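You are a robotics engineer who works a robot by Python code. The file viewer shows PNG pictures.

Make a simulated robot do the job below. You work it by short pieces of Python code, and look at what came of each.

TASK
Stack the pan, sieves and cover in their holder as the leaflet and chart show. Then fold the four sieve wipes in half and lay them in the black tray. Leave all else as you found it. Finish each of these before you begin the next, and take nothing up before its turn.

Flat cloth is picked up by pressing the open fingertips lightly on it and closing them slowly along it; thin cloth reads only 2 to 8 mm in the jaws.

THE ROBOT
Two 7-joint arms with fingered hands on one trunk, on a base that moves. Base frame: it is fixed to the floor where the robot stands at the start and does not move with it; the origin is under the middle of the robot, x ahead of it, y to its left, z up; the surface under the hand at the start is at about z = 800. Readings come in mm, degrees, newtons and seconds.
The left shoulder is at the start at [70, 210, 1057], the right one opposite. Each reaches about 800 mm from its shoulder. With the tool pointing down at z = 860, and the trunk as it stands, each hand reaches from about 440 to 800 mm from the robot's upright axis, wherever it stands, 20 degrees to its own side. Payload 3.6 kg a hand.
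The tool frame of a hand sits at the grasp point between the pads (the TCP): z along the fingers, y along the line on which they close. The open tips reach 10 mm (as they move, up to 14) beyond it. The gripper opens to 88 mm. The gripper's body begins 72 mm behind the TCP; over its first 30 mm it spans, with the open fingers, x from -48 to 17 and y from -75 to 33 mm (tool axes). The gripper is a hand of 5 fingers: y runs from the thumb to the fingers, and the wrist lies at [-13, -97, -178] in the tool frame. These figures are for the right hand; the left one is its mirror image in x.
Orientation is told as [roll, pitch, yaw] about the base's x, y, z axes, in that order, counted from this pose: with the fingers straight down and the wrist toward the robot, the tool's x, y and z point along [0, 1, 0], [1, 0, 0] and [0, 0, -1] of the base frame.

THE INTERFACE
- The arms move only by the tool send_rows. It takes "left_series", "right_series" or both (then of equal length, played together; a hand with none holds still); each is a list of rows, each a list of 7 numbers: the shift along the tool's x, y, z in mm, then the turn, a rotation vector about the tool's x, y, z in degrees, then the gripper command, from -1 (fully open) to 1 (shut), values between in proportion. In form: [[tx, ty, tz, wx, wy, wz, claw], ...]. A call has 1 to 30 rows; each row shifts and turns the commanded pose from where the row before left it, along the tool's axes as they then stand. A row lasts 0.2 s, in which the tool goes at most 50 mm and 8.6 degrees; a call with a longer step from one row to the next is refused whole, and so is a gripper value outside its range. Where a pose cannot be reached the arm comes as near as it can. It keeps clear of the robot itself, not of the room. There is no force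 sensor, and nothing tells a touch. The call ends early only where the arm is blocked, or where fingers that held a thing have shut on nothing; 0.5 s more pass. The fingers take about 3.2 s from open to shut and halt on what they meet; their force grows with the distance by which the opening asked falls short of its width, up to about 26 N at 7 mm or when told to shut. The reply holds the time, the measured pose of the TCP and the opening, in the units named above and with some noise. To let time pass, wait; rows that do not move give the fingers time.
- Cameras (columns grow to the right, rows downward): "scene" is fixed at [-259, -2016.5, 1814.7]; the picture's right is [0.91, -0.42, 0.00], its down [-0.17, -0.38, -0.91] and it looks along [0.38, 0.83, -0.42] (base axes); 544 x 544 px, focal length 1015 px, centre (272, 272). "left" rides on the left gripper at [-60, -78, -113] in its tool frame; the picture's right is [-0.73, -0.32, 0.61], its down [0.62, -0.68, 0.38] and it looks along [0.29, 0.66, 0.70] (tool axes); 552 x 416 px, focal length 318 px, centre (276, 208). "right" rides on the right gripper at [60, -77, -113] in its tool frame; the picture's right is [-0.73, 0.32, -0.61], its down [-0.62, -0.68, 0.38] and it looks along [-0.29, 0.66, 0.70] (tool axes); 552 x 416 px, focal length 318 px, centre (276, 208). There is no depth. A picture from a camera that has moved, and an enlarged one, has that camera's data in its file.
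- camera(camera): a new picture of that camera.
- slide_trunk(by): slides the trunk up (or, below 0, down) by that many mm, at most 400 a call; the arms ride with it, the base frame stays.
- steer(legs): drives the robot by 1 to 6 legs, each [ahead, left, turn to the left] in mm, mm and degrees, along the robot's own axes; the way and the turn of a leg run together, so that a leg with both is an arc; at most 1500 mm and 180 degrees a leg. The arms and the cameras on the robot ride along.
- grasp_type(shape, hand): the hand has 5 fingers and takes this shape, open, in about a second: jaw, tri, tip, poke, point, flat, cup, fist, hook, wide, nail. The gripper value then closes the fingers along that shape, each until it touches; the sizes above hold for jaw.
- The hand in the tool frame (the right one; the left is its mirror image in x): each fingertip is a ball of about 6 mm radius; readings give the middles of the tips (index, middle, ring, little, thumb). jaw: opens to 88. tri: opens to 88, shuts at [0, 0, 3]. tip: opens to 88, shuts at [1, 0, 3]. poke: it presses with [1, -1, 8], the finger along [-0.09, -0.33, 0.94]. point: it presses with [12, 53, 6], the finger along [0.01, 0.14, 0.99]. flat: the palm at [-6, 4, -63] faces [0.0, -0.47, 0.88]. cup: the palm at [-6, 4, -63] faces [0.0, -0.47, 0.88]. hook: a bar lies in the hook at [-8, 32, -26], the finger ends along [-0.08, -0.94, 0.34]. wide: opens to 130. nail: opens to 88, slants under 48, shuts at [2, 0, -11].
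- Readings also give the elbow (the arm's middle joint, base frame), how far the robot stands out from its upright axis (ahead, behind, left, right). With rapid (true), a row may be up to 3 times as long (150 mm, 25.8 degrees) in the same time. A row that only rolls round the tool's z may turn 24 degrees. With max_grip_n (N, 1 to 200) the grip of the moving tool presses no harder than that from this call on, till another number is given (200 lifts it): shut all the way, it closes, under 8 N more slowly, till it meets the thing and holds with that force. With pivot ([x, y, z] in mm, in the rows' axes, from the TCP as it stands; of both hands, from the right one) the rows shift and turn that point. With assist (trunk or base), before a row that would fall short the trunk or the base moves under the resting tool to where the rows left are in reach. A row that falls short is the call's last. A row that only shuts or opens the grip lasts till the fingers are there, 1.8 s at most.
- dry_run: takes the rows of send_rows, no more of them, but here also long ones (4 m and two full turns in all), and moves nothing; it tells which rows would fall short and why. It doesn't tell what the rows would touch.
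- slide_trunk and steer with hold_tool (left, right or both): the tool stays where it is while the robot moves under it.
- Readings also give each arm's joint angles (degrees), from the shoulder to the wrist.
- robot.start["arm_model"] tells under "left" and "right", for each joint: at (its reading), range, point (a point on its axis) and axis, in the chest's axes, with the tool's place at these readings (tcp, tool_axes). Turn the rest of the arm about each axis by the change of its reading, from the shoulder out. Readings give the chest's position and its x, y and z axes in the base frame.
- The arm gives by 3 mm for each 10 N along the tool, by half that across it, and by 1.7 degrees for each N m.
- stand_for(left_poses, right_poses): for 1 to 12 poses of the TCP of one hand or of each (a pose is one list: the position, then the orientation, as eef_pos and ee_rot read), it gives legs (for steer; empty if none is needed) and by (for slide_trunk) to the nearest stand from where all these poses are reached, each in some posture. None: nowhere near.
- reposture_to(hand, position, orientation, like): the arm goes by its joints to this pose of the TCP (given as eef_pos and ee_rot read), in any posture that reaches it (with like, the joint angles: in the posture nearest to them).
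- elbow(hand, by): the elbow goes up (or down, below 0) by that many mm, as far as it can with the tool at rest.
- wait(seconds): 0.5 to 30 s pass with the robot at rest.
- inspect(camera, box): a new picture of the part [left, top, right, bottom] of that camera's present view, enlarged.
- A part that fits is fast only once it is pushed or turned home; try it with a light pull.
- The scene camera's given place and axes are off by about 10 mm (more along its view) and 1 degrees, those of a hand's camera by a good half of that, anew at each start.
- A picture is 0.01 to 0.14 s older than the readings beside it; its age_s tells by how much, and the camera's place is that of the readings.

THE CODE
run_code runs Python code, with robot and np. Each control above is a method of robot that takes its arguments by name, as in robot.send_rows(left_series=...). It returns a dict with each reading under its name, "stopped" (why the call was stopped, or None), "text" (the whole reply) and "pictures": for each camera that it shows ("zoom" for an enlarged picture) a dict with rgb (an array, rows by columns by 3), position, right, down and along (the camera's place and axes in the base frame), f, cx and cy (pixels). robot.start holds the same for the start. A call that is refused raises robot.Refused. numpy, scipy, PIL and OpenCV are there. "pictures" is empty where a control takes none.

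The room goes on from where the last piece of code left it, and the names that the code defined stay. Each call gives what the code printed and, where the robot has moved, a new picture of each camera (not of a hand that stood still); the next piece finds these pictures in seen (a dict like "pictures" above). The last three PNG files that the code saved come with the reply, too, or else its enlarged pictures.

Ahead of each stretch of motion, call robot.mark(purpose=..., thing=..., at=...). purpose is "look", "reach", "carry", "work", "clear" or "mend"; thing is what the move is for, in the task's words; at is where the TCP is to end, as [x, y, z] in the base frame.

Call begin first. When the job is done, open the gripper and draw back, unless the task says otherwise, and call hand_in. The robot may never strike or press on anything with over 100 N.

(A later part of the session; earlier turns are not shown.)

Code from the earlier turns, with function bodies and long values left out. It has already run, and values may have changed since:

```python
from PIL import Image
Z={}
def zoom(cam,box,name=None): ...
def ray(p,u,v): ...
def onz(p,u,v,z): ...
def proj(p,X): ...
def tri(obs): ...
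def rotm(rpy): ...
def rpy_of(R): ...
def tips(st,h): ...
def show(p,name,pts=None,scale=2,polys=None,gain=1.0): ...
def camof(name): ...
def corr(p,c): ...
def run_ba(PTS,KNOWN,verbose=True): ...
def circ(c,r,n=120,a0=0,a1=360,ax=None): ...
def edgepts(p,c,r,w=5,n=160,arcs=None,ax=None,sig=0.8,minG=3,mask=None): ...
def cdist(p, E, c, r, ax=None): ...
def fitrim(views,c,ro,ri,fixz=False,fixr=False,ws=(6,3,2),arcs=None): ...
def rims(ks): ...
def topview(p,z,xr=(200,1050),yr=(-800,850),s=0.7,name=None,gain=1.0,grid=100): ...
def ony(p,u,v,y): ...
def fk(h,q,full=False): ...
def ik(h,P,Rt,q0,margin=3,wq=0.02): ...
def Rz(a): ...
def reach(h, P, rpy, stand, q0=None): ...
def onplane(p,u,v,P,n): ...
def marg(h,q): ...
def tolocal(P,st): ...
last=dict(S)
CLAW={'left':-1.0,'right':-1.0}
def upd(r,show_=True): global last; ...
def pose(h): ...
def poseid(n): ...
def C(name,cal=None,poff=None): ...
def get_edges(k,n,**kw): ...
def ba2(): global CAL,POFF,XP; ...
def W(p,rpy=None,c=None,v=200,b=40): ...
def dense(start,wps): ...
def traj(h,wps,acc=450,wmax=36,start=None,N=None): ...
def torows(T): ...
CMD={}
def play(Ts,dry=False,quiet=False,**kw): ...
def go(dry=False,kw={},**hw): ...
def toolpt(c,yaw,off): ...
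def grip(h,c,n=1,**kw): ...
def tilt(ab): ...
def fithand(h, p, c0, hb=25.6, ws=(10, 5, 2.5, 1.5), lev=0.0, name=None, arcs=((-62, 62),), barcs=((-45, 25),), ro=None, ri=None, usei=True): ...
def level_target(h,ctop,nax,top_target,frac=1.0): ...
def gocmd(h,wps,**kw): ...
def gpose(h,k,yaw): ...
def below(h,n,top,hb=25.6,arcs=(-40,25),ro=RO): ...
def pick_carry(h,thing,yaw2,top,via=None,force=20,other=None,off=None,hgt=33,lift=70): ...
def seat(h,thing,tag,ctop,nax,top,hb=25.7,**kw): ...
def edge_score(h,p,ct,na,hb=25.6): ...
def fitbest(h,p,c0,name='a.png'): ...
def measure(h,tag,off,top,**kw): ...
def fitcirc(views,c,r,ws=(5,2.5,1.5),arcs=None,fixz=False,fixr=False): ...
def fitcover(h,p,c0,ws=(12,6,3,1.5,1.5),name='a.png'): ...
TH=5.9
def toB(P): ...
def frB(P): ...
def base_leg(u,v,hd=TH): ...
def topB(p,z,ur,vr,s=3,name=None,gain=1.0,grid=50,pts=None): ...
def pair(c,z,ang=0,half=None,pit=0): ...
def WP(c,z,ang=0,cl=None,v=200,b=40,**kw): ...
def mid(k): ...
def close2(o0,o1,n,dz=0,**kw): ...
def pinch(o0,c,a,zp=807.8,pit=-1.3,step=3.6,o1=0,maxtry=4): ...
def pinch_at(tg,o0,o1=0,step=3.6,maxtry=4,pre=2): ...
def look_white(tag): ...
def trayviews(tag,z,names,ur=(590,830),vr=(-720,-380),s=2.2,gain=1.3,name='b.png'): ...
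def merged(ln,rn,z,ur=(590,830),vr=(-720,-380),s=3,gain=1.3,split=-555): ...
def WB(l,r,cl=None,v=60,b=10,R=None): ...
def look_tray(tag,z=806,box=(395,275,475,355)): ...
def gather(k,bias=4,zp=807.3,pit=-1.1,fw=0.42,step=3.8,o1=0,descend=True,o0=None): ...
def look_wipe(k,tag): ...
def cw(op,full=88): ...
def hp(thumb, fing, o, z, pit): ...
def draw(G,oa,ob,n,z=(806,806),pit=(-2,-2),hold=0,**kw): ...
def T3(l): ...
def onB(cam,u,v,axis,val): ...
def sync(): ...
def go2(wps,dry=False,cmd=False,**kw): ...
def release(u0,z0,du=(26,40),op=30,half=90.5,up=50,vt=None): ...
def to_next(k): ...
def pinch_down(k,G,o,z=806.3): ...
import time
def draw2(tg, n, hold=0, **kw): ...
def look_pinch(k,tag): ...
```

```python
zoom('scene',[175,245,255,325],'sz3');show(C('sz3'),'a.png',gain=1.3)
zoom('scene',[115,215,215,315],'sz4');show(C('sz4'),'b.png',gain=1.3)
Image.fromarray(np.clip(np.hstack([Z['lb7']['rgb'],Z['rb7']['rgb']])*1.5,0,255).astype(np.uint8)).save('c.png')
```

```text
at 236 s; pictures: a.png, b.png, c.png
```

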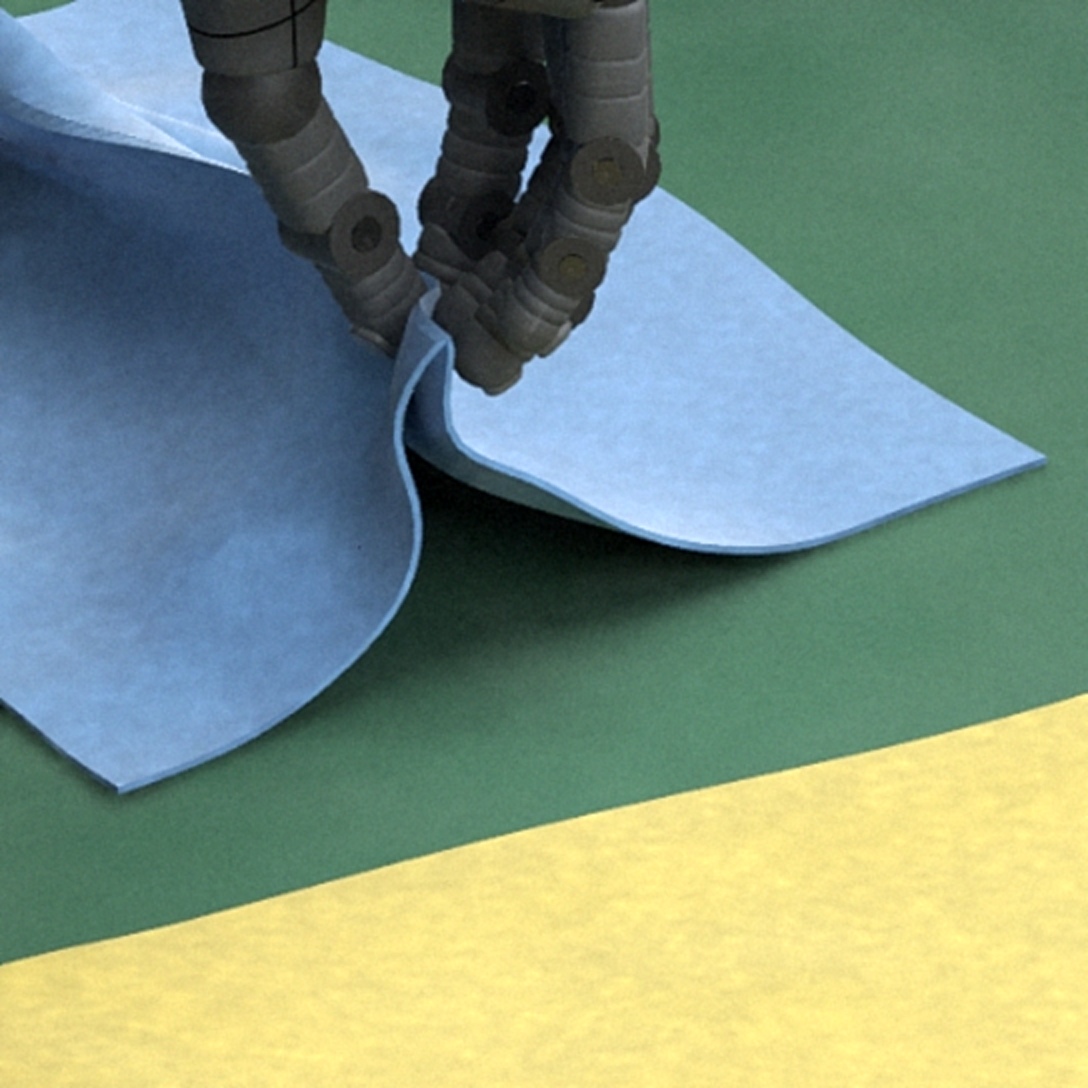

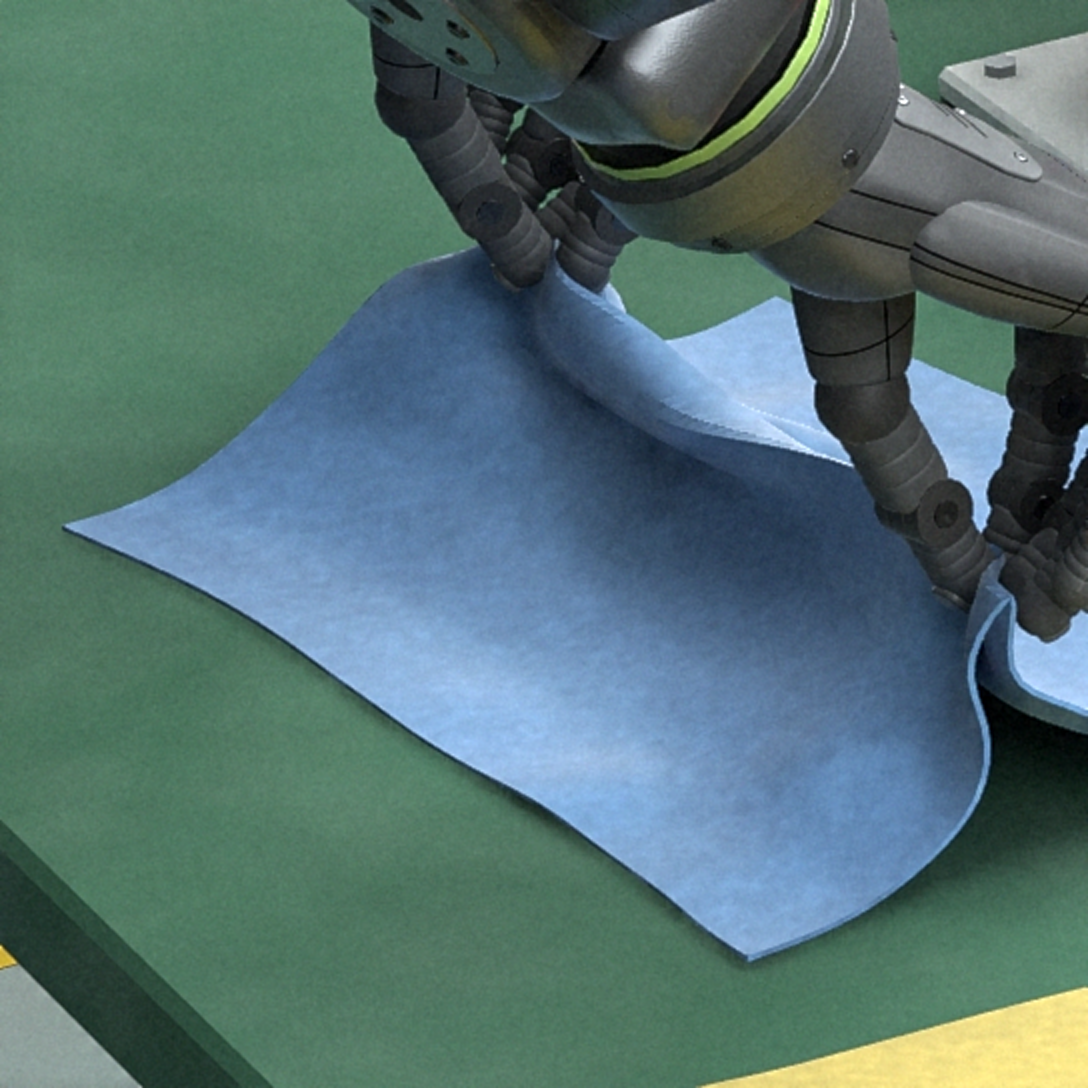

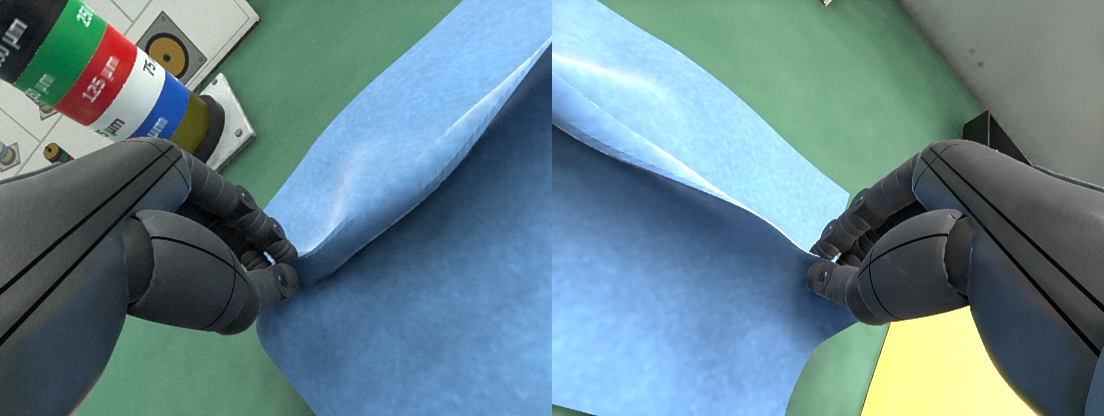

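```python
def arc(cam,pts,v0,v1):
    n=len(pts);P=np.array([onB(cam,p[0]/2,p[1]/2,1,v0+(v1-v0)*i/(n-1)) for i,p in enumerate(pts)]);return P,np.linalg.norm(np.diff(P,axis=0),axis=1).sum()
cs=C('sz3')
print(toB(onz(cs,120/2,790/2,801.3)),toB(onz(cs,1045/2,459/2,801.3)))
near=[(120,790),(215,755),(300,708),(370,645),(408,585),(418,520),(400,455),(402,405),(420,370),(447,340)]
far=[(447,340),(447,400),(460,447),(530,482),(610,522),(690,547),(780,549),(860,527),(950,493),(1045,459)]
P,L=arc(cs,near,-274,-264);print(P,L)
P,L=arc(cs,far,-264,-253);print(P,L)
cs=C('sz4')
print(toB(onz(cs,64/2,528/2,801.3)),toB(onz(cs,778/2,297/2,801.3)))
nl=[(64,528),(150,497),(240,435),(320,355),(385,283),(420,262),(480,247)]
P,L=arc(cs,nl,-28,-20);print(P,L)
```

```text
[ 353.1 -273.3  801.3] [ 531.6 -253.2  801.3]
[[ 352.8 -274.   801.7]
 [ 370.  -272.9  802.4]
 [ 385.6 -271.8  805.7]
 [ 398.9 -270.7  812.6]
 [ 406.5 -269.6  820.5]
 [ 409.3 -268.4  830.7]
 [ 407.2 -267.3  842.2]
 [ 408.5 -266.2  850.2]
 [ 412.5 -265.1  854.7]
 [ 418.  -264.   858. ]] 102.46775075678705
[[ 418.  -264.   858. ]
 [ 418.2 -262.8  846.9]
 [ 420.8 -261.6  837.4]
 [ 433.6 -260.3  827.2]
 [ 448.2 -259.1  815.5]
 [ 463.2 -257.9  806.3]
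 [ 480.2 -256.7  800.7]
 [ 495.7 -255.4  799.8]
 [ 513.2 -254.2  800.6]
 [ 531.7 -253.   801.2]] 143.51991283203873
[318.3 -28.1 801.3] [497.2  -6.6 801.3]
[[318.3 -28.  801.3]
 [338.7 -26.7 802.6]
 [360.6 -25.3 810.9]
 [380.7 -24.  823.9]
 [397.2 -22.7 836. ]
 [406.2 -21.3 838.1]
 [420.9 -20.  837.5]] 112.53665522539772
at 236 s; pictures: none, as the robot has not moved
```

```python
def mv(tg,hold=0,**kw):
    # tg: hand -> list of (n,u,v,z,opening,pitch,yaw); straight pieces from the commanded state
    from scipy.spatial.transform import Rotation as Ro,Slerp
    Ts={}
    for h,L in tg.items():
        p0,R0=CMD[h];c0=CLAW[h];assert np.linalg.norm(p0-pose(h)[0])<12
        T=[(p0,R0,c0)]
        for n,u,v,z,o,pit,yaw in L:
            p0,R0,c0=T[-1];p1=frB([u,v,z]);R1=Rz(TH+yaw)@rotm([0,pit,0]);c1=cw(o)
            sl=Slerp([0,1],Ro.from_matrix([R0,R1]))
            T+=[(p0+(p1-p0)*s,sl(s).as_matrix(),c0+(c1-c0)*s) for s in np.linspace(0,1,n+1)[1:]]
        Ts[h]=T+[T[-1]]*hold
    r=play(Ts,quiet=True,**kw)
    if r['stopped']: sync()
    print('t',r['time'],r['stopped'])
    for h in('left','right'): print(h,r[h+'_width'],toB(r[h+'_eef_pos']),r[h+'_ee_rot'],toB(tips(last,h))[[0,1,4]][:,[0,2]].round(1).tolist())
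    return r
robot.mark(purpose='mend',thing='blue sieve wipe',at=frB([441,-235,840]).tolist())
r=mv({'right':[(3,441,-235,850,0,0,7),(5,441,-235,842,40,0,7)]})
look_pinch('blue','b8')
zoom('scene',[175,245,255,325],'sz3');show(C('sz3'),'c.png',gain=1.3)
```

```text
t 238.3 None
left 5.8 [418.9 -52.9 848.9] [-0.1, 0.2, 6.0] [[427.9, 845.9], [429.2, 846.6], [417.2, 848.3]]
right 39.6 [ 439.6 -233.   842.5] [-0.2, -0.1, 12.8] [[464.2, 839.3], [467.3, 839.7], [412.8, 840.7]]
at 238 s; pictures: scene, right, a.png, b.png, c.png
```

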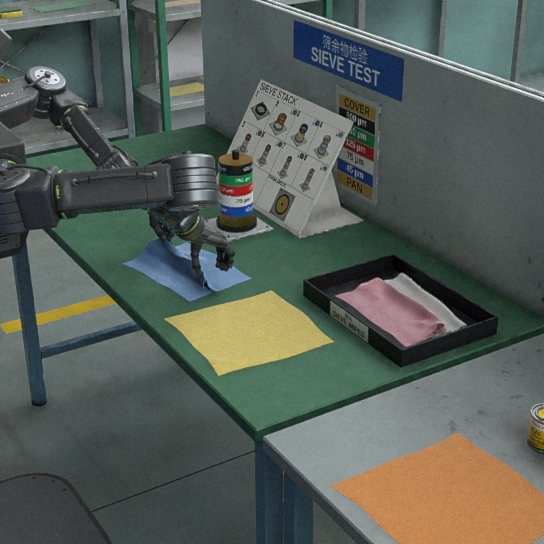

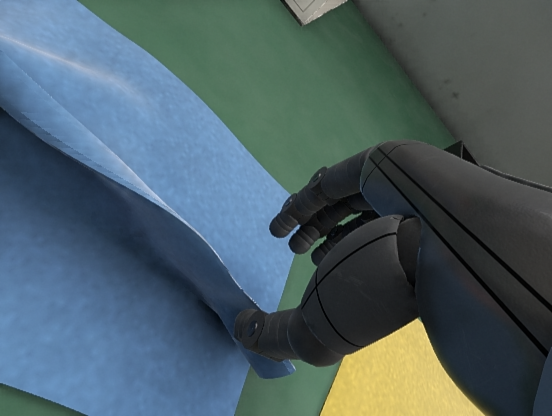

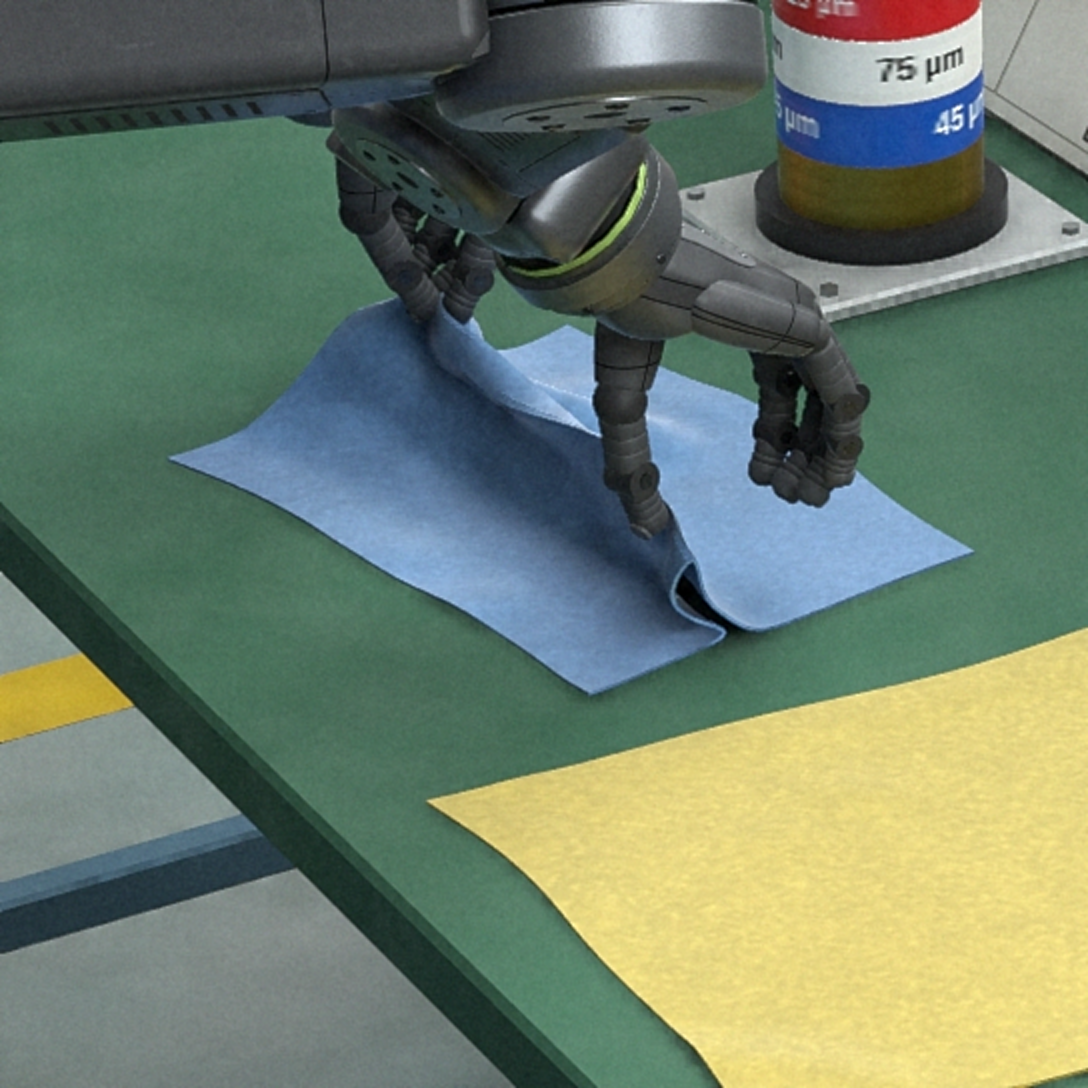

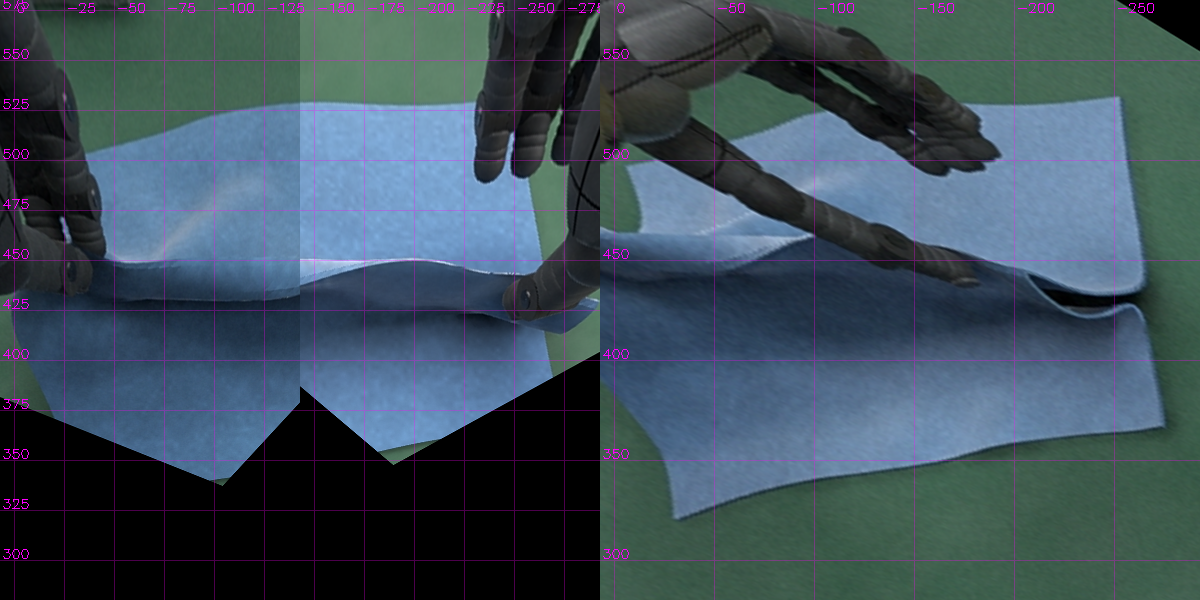

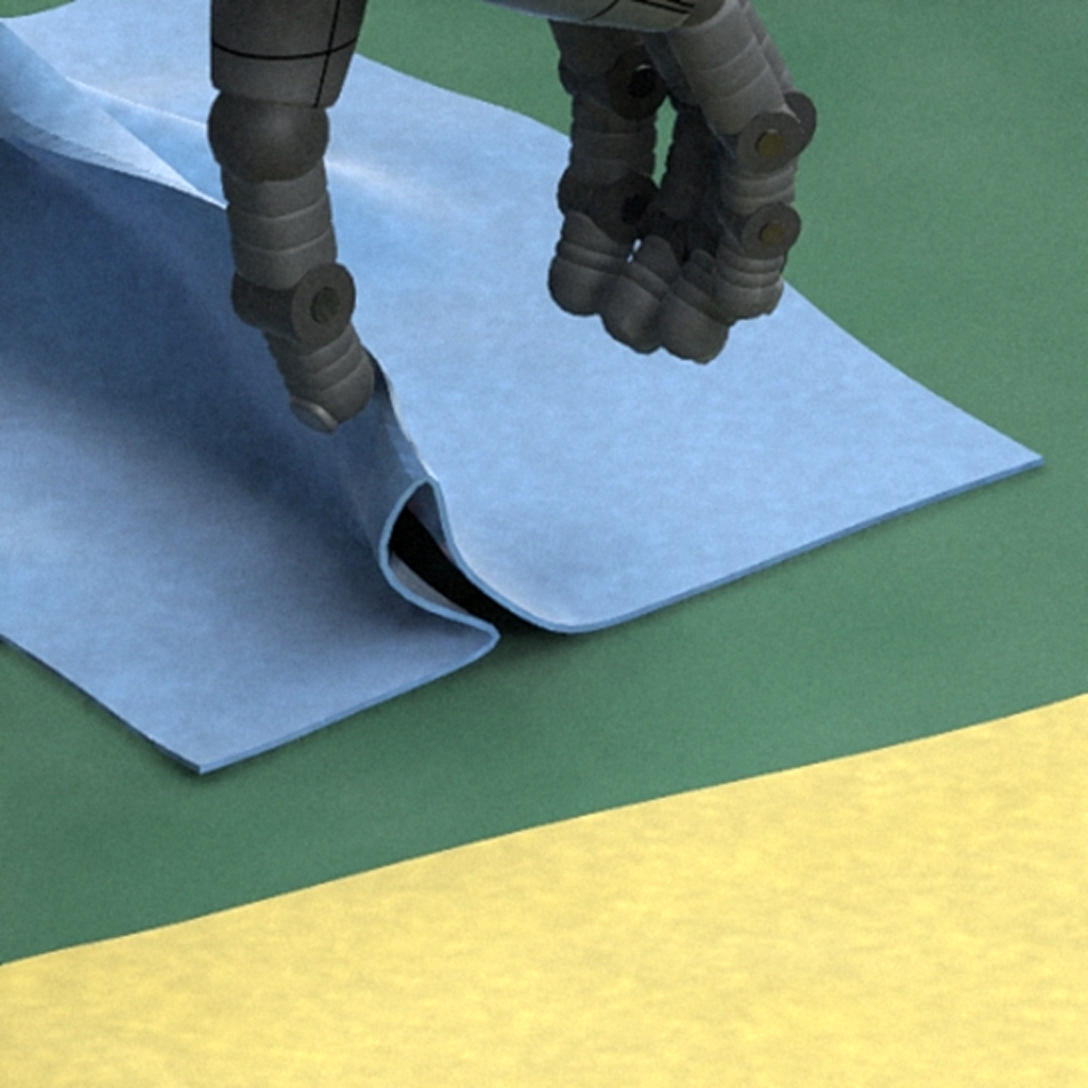

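```python
r=mv({'right':[(2,424,-236,838,44,-1,5.5),(2,420,-236.5,818,44,-2,5),(2,420,-236.5,806.6,44,-2,5),(9,398,-233.5,806.6,88,-2,-.5)]},hold=1,max_grip_n=12)
look_pinch('blue','b9')
zoom('scene',[165,245,245,325],'sz3');show(C('sz3'),'c.png',gain=1.3)
```

```text
t 242.1 None
left 5.8 [418.5 -52.7 849. ] [-0.1, 0.2, 6.0] [[427.5, 846.0], [428.8, 846.7], [416.8, 848.4]]
right 85.8 [ 396.1 -231.2  808.5] [0.0, -1.9, 5.4] [[445.5, 808.0], [446.1, 807.6], [344.4, 806.5]]
at 242 s; pictures: scene, right, a.png, b.png, c.png
```

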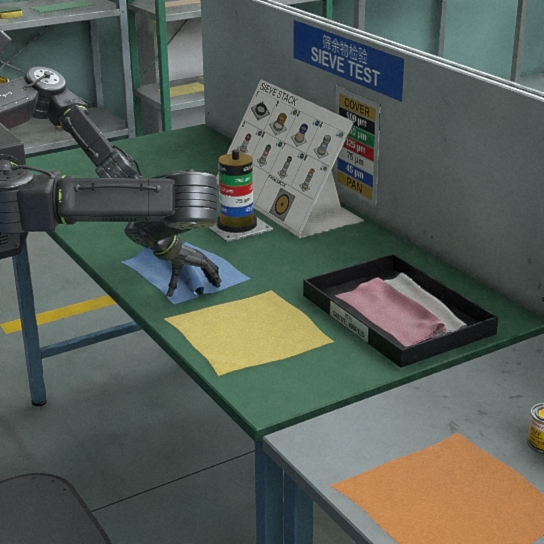

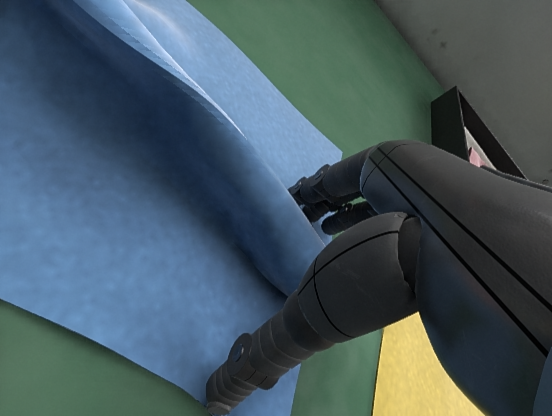

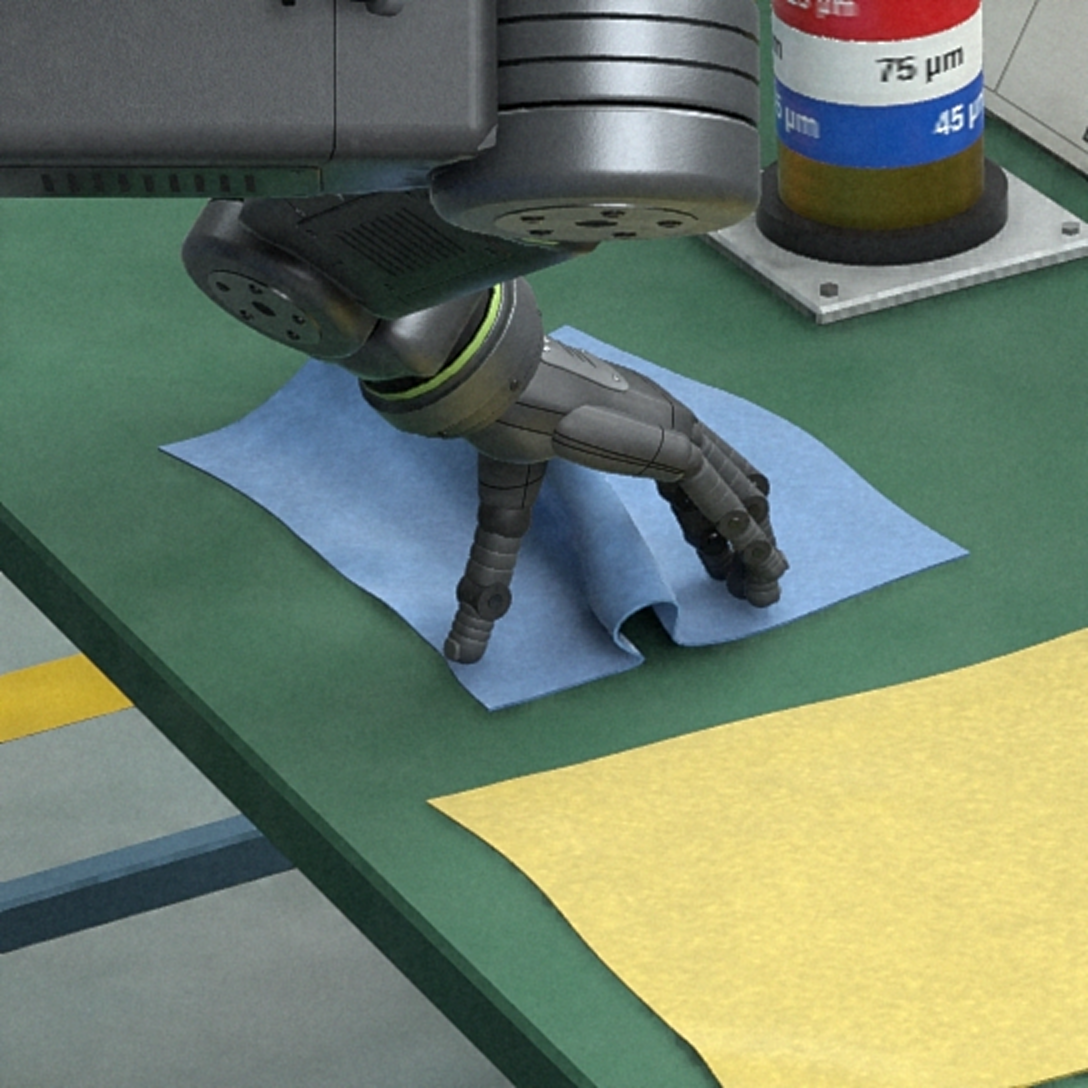

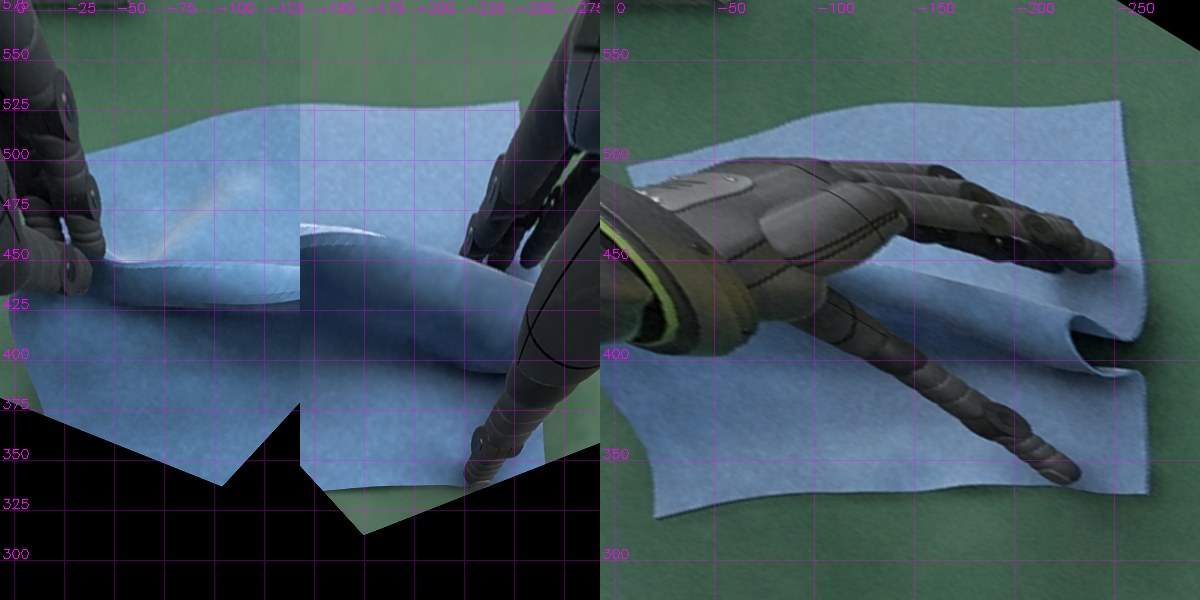

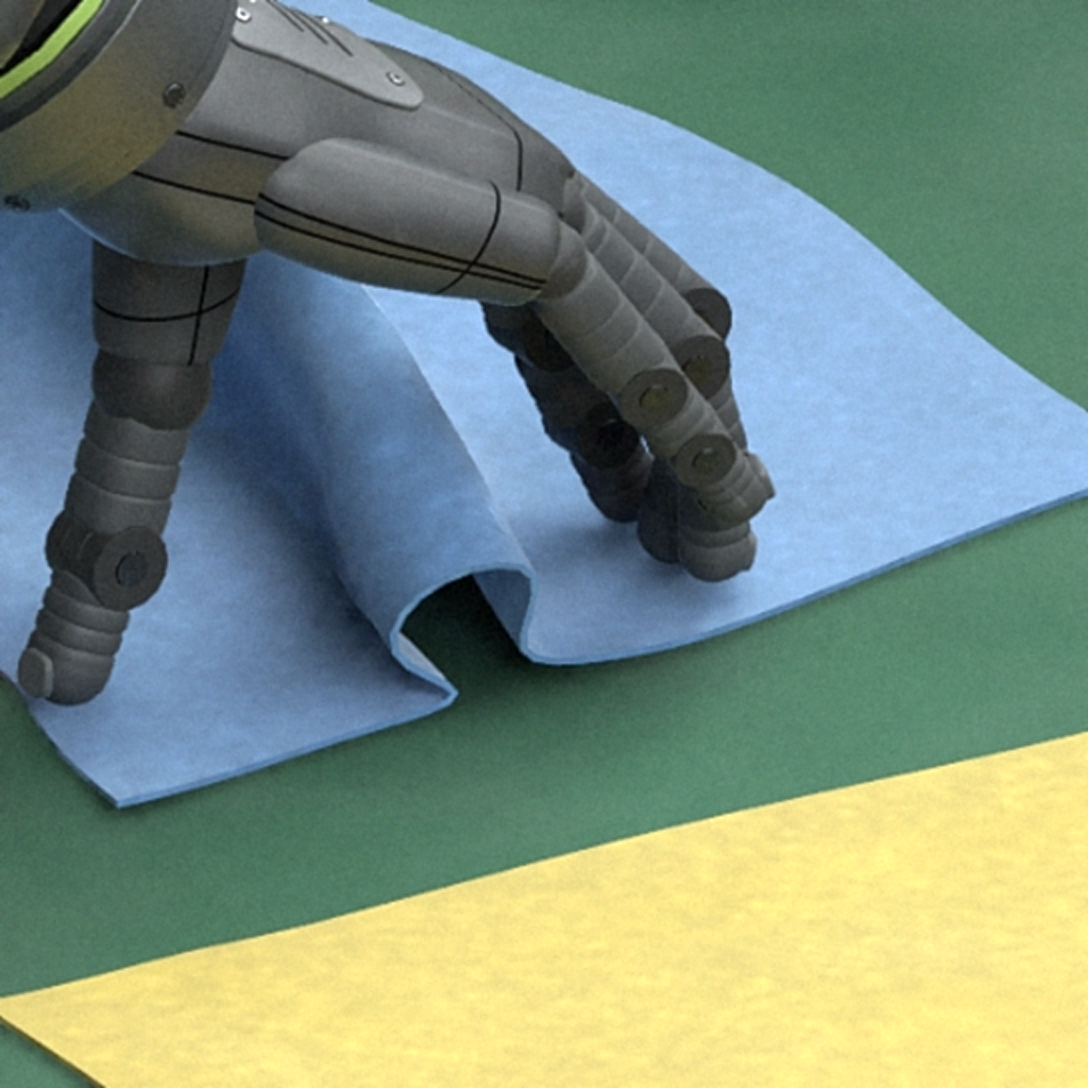

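```python
cs=C('sz3')
edge=[(120,803),(455,695),(395,645),(450,577),(528,572),(525,645),(545,662),(700,635),(1088,490)]
P,L=arc(cs,edge,-267,-257);print(np.c_[P,np.r_[0,np.cumsum(np.linalg.norm(np.diff(P,axis=0),axis=1))].round()])
cr=C('rb9')
sil=[(246,138),(270,165),(290,192),(310,222),(326,245)]
cre=np.array([(528,572),(505,520),(470,455),(435,390),(400,330),(365,285)])/2
from scipy.interpolate import interp1d
f=interp1d(np.arange(len(cre)),cre,axis=0)
for s in sil:
    best=min(((tri([(cr,*s),(cs,*f(t))])[1][0],t) for t in np.linspace(0,5,200)))
    print(s,best,toB(tri([(cr,*s),(cs,*f(best[1]))])[0]).round(1))
print(toB(tips(last,'right')).round(1))
```

```text
[[ 332.8 -267.   802.     0. ]
 [ 392.1 -265.8  803.4   59. ]
 [ 382.6 -264.5  814.4   74. ]
 [ 393.4 -263.2  822.8   88. ]
 [ 407.7 -262.   819.2  102. ]
 [ 407.3 -260.8  805.8  116. ]
 [ 411.3 -259.5  801.   122. ]
 [ 439.8 -258.2  797.3  151. ]
 [ 512.  -257.   802.7  223. ]]
(246, 138) (np.float64(1.059922522693817), np.float64(5.0)) [ 422.6 -180.6  832.4]
(270, 165) (np.float64(0.00897852920382355), np.float64(4.723618090452262)) [ 416.6 -194.6  836.6]
(290, 192) (np.float64(0.013737421131048524), np.float64(3.693467336683417)) [ 415.3 -209.3  834. ]
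(310, 222) (np.float64(0.024225716615733937), np.float64(2.6884422110552766)) [ 412.8 -225.9  830.8]
(326, 245) (np.float64(0.00795681850953483), np.float64(1.984924623115578)) [ 410.  -239.2  829.1]
[[ 445.5 -226.7  808. ]
 [ 446.1 -240.5  807.6]
 [ 445.5 -254.2  808.8]
 [ 443.7 -268.3  826.3]
 [ 344.4 -230.2  806.5]]
at 242 s; pictures: none, as the robot has not moved
```

```python
r=mv({'right':[(3,401,-233,830,74,-2,1),(3,406,-233,846,56,-2,2),(8,417,-233,845,12,-2,4),(2,416.5,-233,836,12,-2,4),(4,408,-233.5,807,25,-2,4),(3,404.5,-234,806.6,33,-2,4)]},hold=1,max_grip_n=12)
look_pinch('blue','b10')
zoom('scene',[165,245,245,325],'sz3');show(C('sz3'),'a.png',gain=1.3)
```

```text
t 247.6 None
left 5.8 [418.8 -52.6 848.8] [-0.1, 0.2, 6.0] [[427.8, 845.8], [429.1, 846.5], [417.1, 848.2]]
right 32.4 [ 406.1 -231.7  811.1] [-0.1, -2.1, 10.0] [[427.3, 809.0], [428.8, 808.9], [386.9, 808.5]]
at 248 s; pictures: scene, right, b.png, c.png, a.png
```

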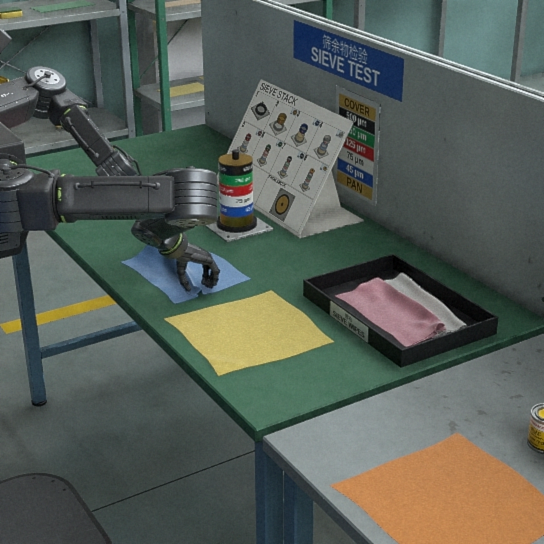

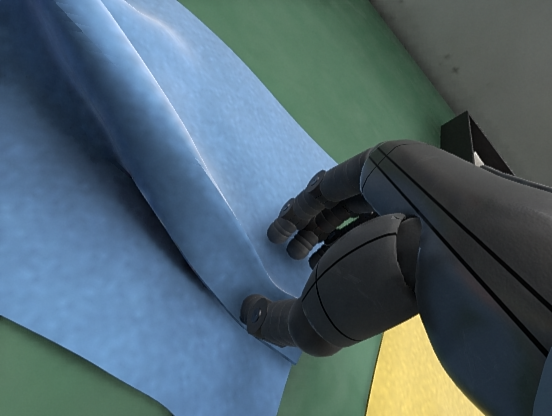

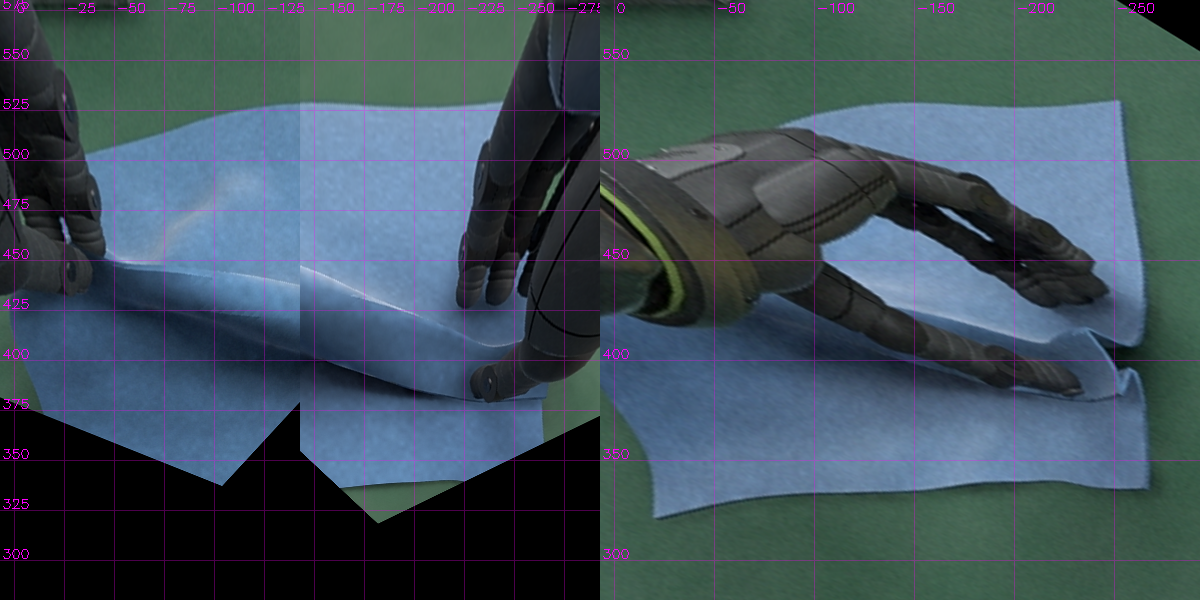

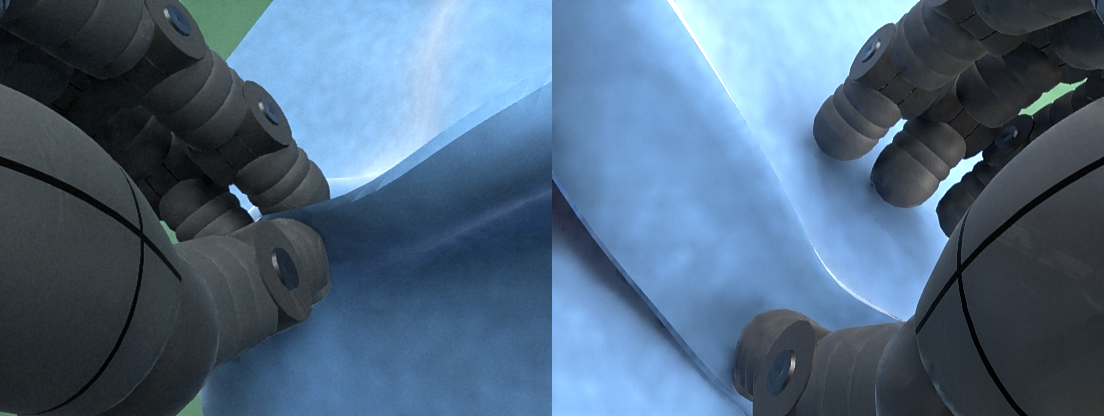

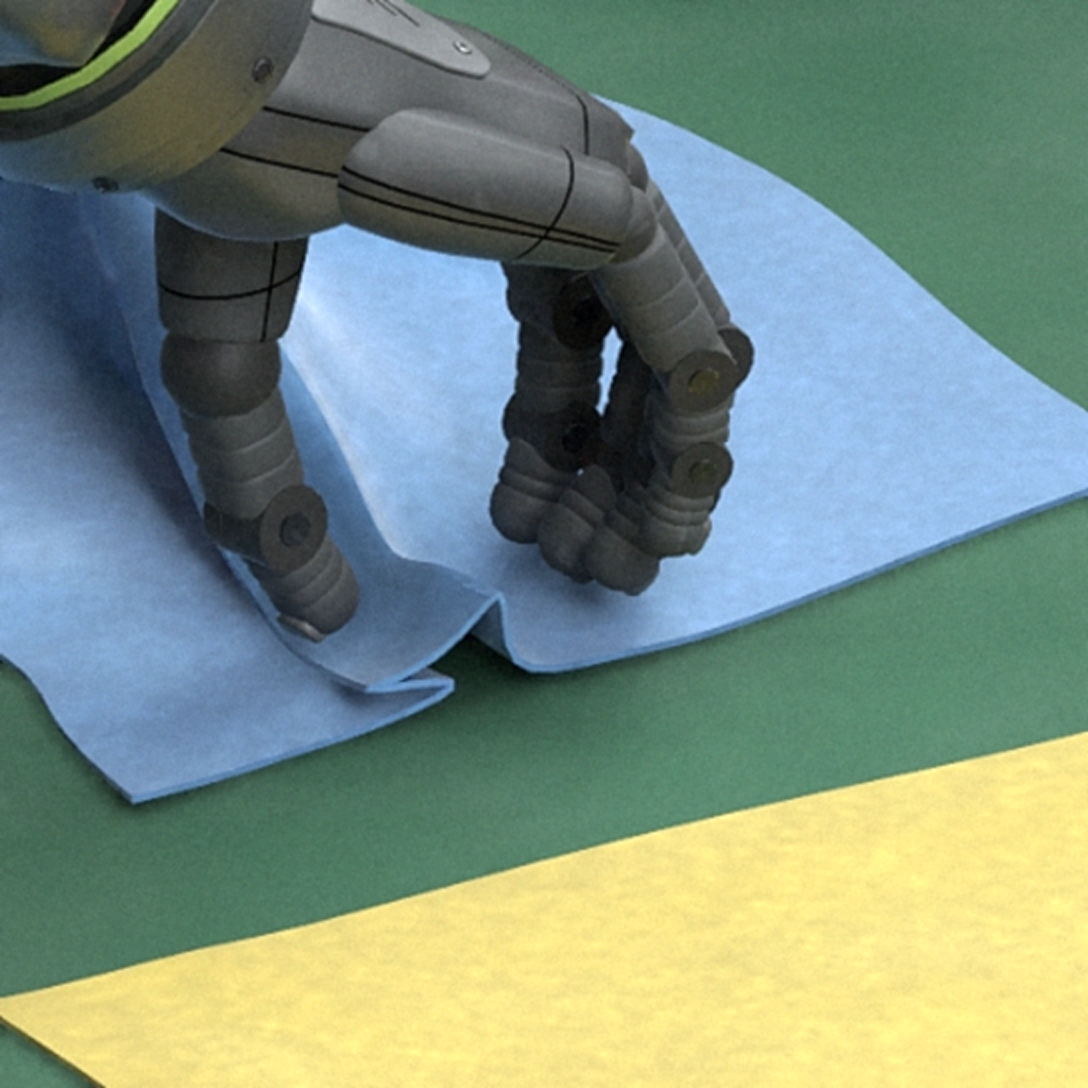

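```python
r=mv({'right':[(2,406,-233.5,828,30,-2,4),(2,420,-232.5,840,26,-2,4),(2,436,-231,838,24,-2,4)]},max_grip_n=12)
look_pinch('blue','b11')
zoom('scene',[165,245,245,325],'sz3');show(C('sz3'),'a.png',gain=1.3)
```

```text
t 249.4 None
left 5.8 [418.4 -53.1 849.2] [-0.1, 0.2, 6.0] [[427.4, 846.2], [428.6, 846.9], [416.7, 848.6]]
right 23.4 [ 435.1 -229.4  839.1] [-0.1, -2.0, 10.0] [[452.8, 836.6], [453.5, 835.8], [416.3, 835.4]]
at 249 s; pictures: scene, right, b.png, c.png, a.png
```

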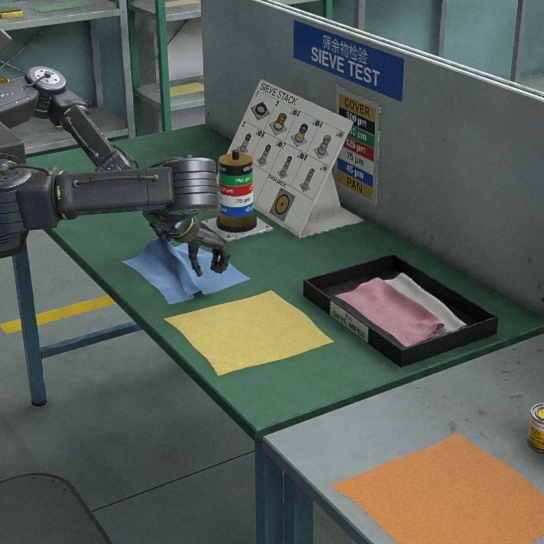

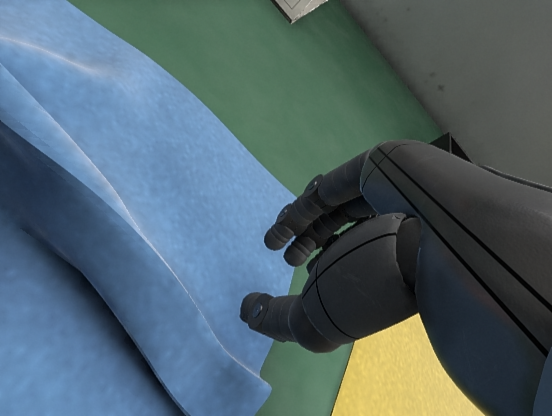

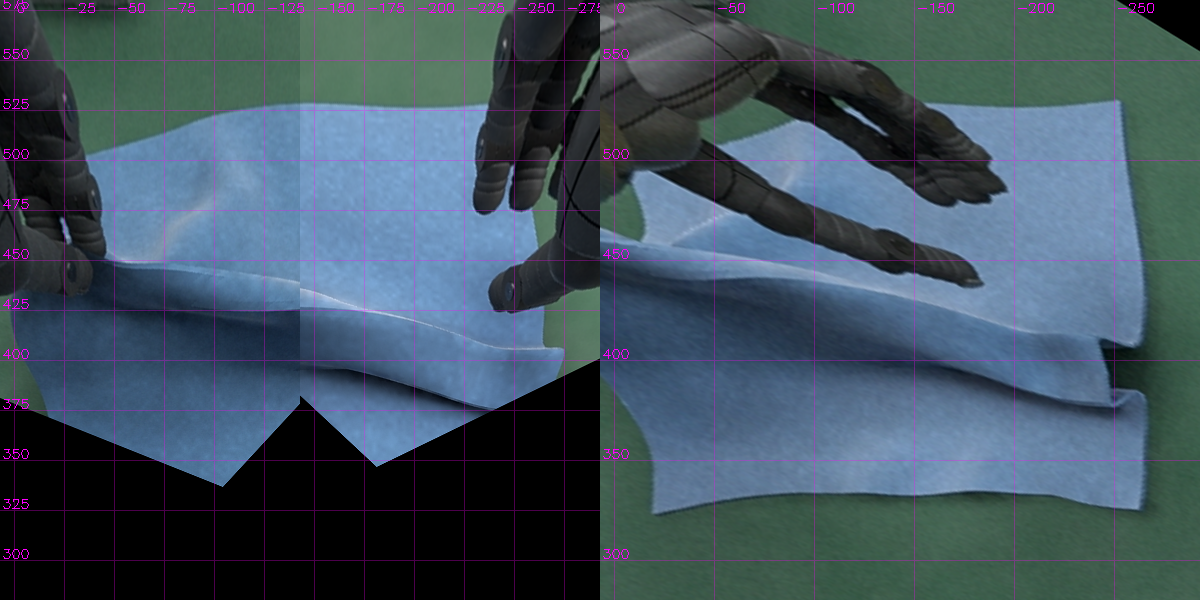

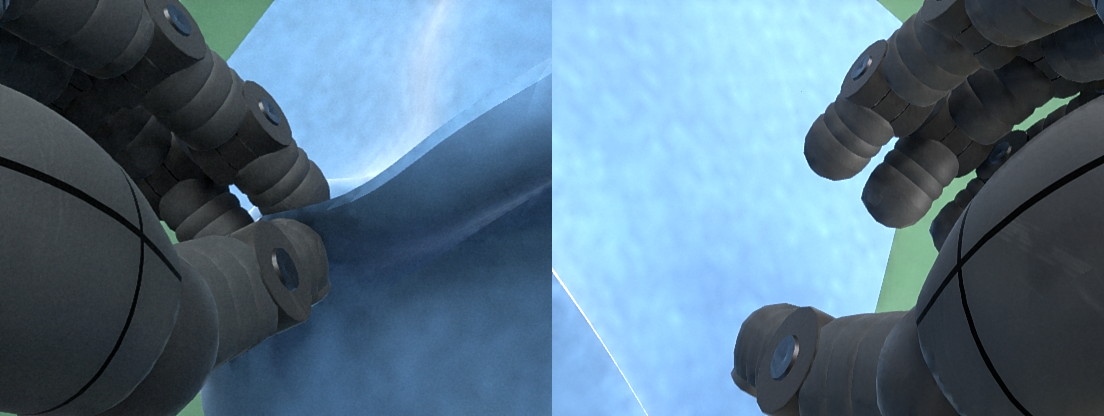

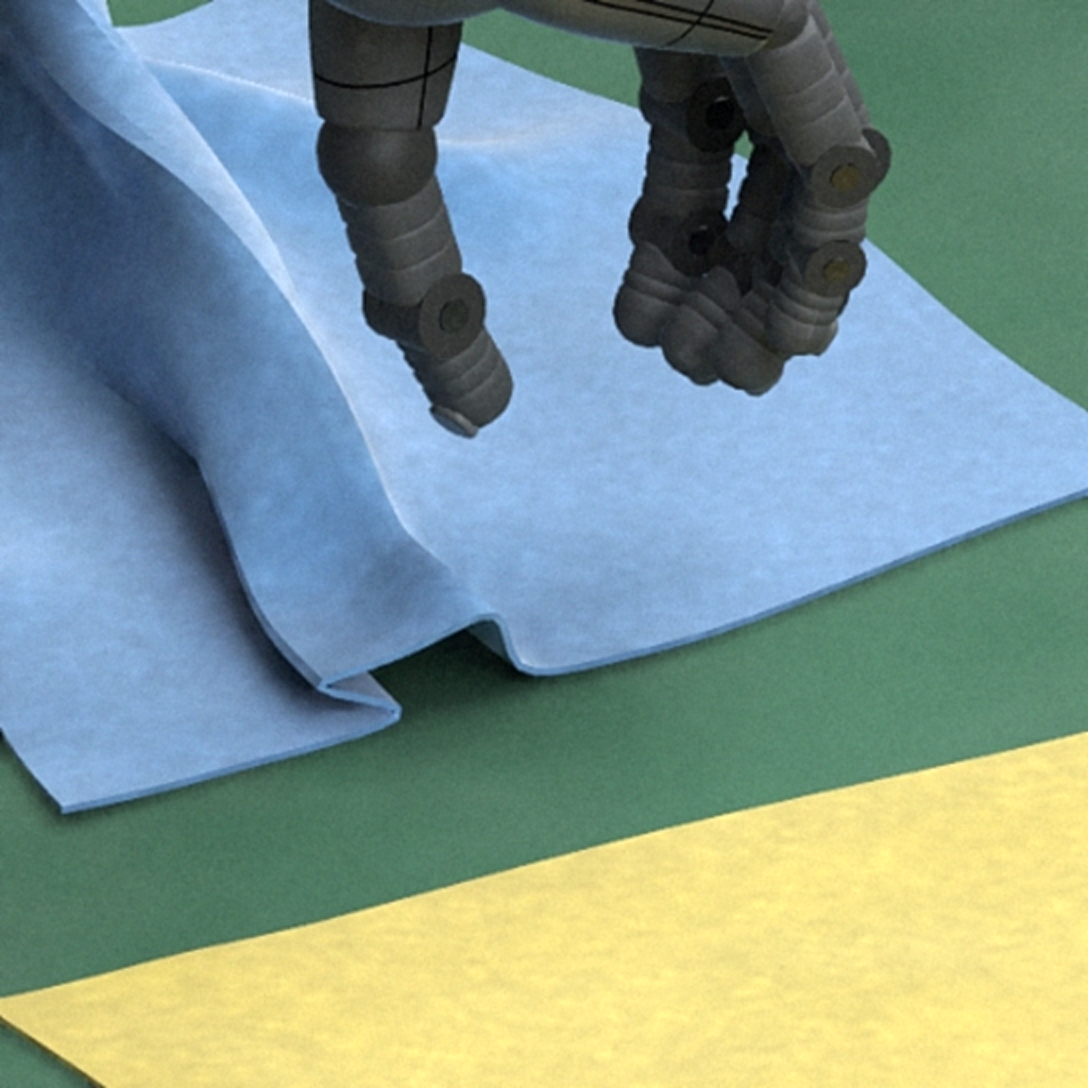

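```python
r=mv({'right':[(2,428,-232.5,818,24,-1.5,4),(2,424,-233,807,24,-1.5,4),(2,420.5,-233.5,806.2,29,-1.5,4),(6,425,-233,806.2,12,-1,4)]},hold=1,max_grip_n=12)
look_pinch('blue','b12')
zoom('scene',[165,245,245,325],'sz3');show(C('sz3'),'a.png',gain=1.3)
```

```text
t 252.6 None
left 5.8 [418.2 -52.9 849.2] [-0.1, 0.2, 6.0] [[427.2, 846.2], [428.5, 846.9], [416.5, 848.6]]
right 10.6 [ 425.2 -231.1  809.6] [0.0, -1.2, 10.0] [[435.5, 806.8], [436.4, 806.3], [419.4, 809.5]]
at 253 s; pictures: scene, right, b.png, c.png, a.png
```

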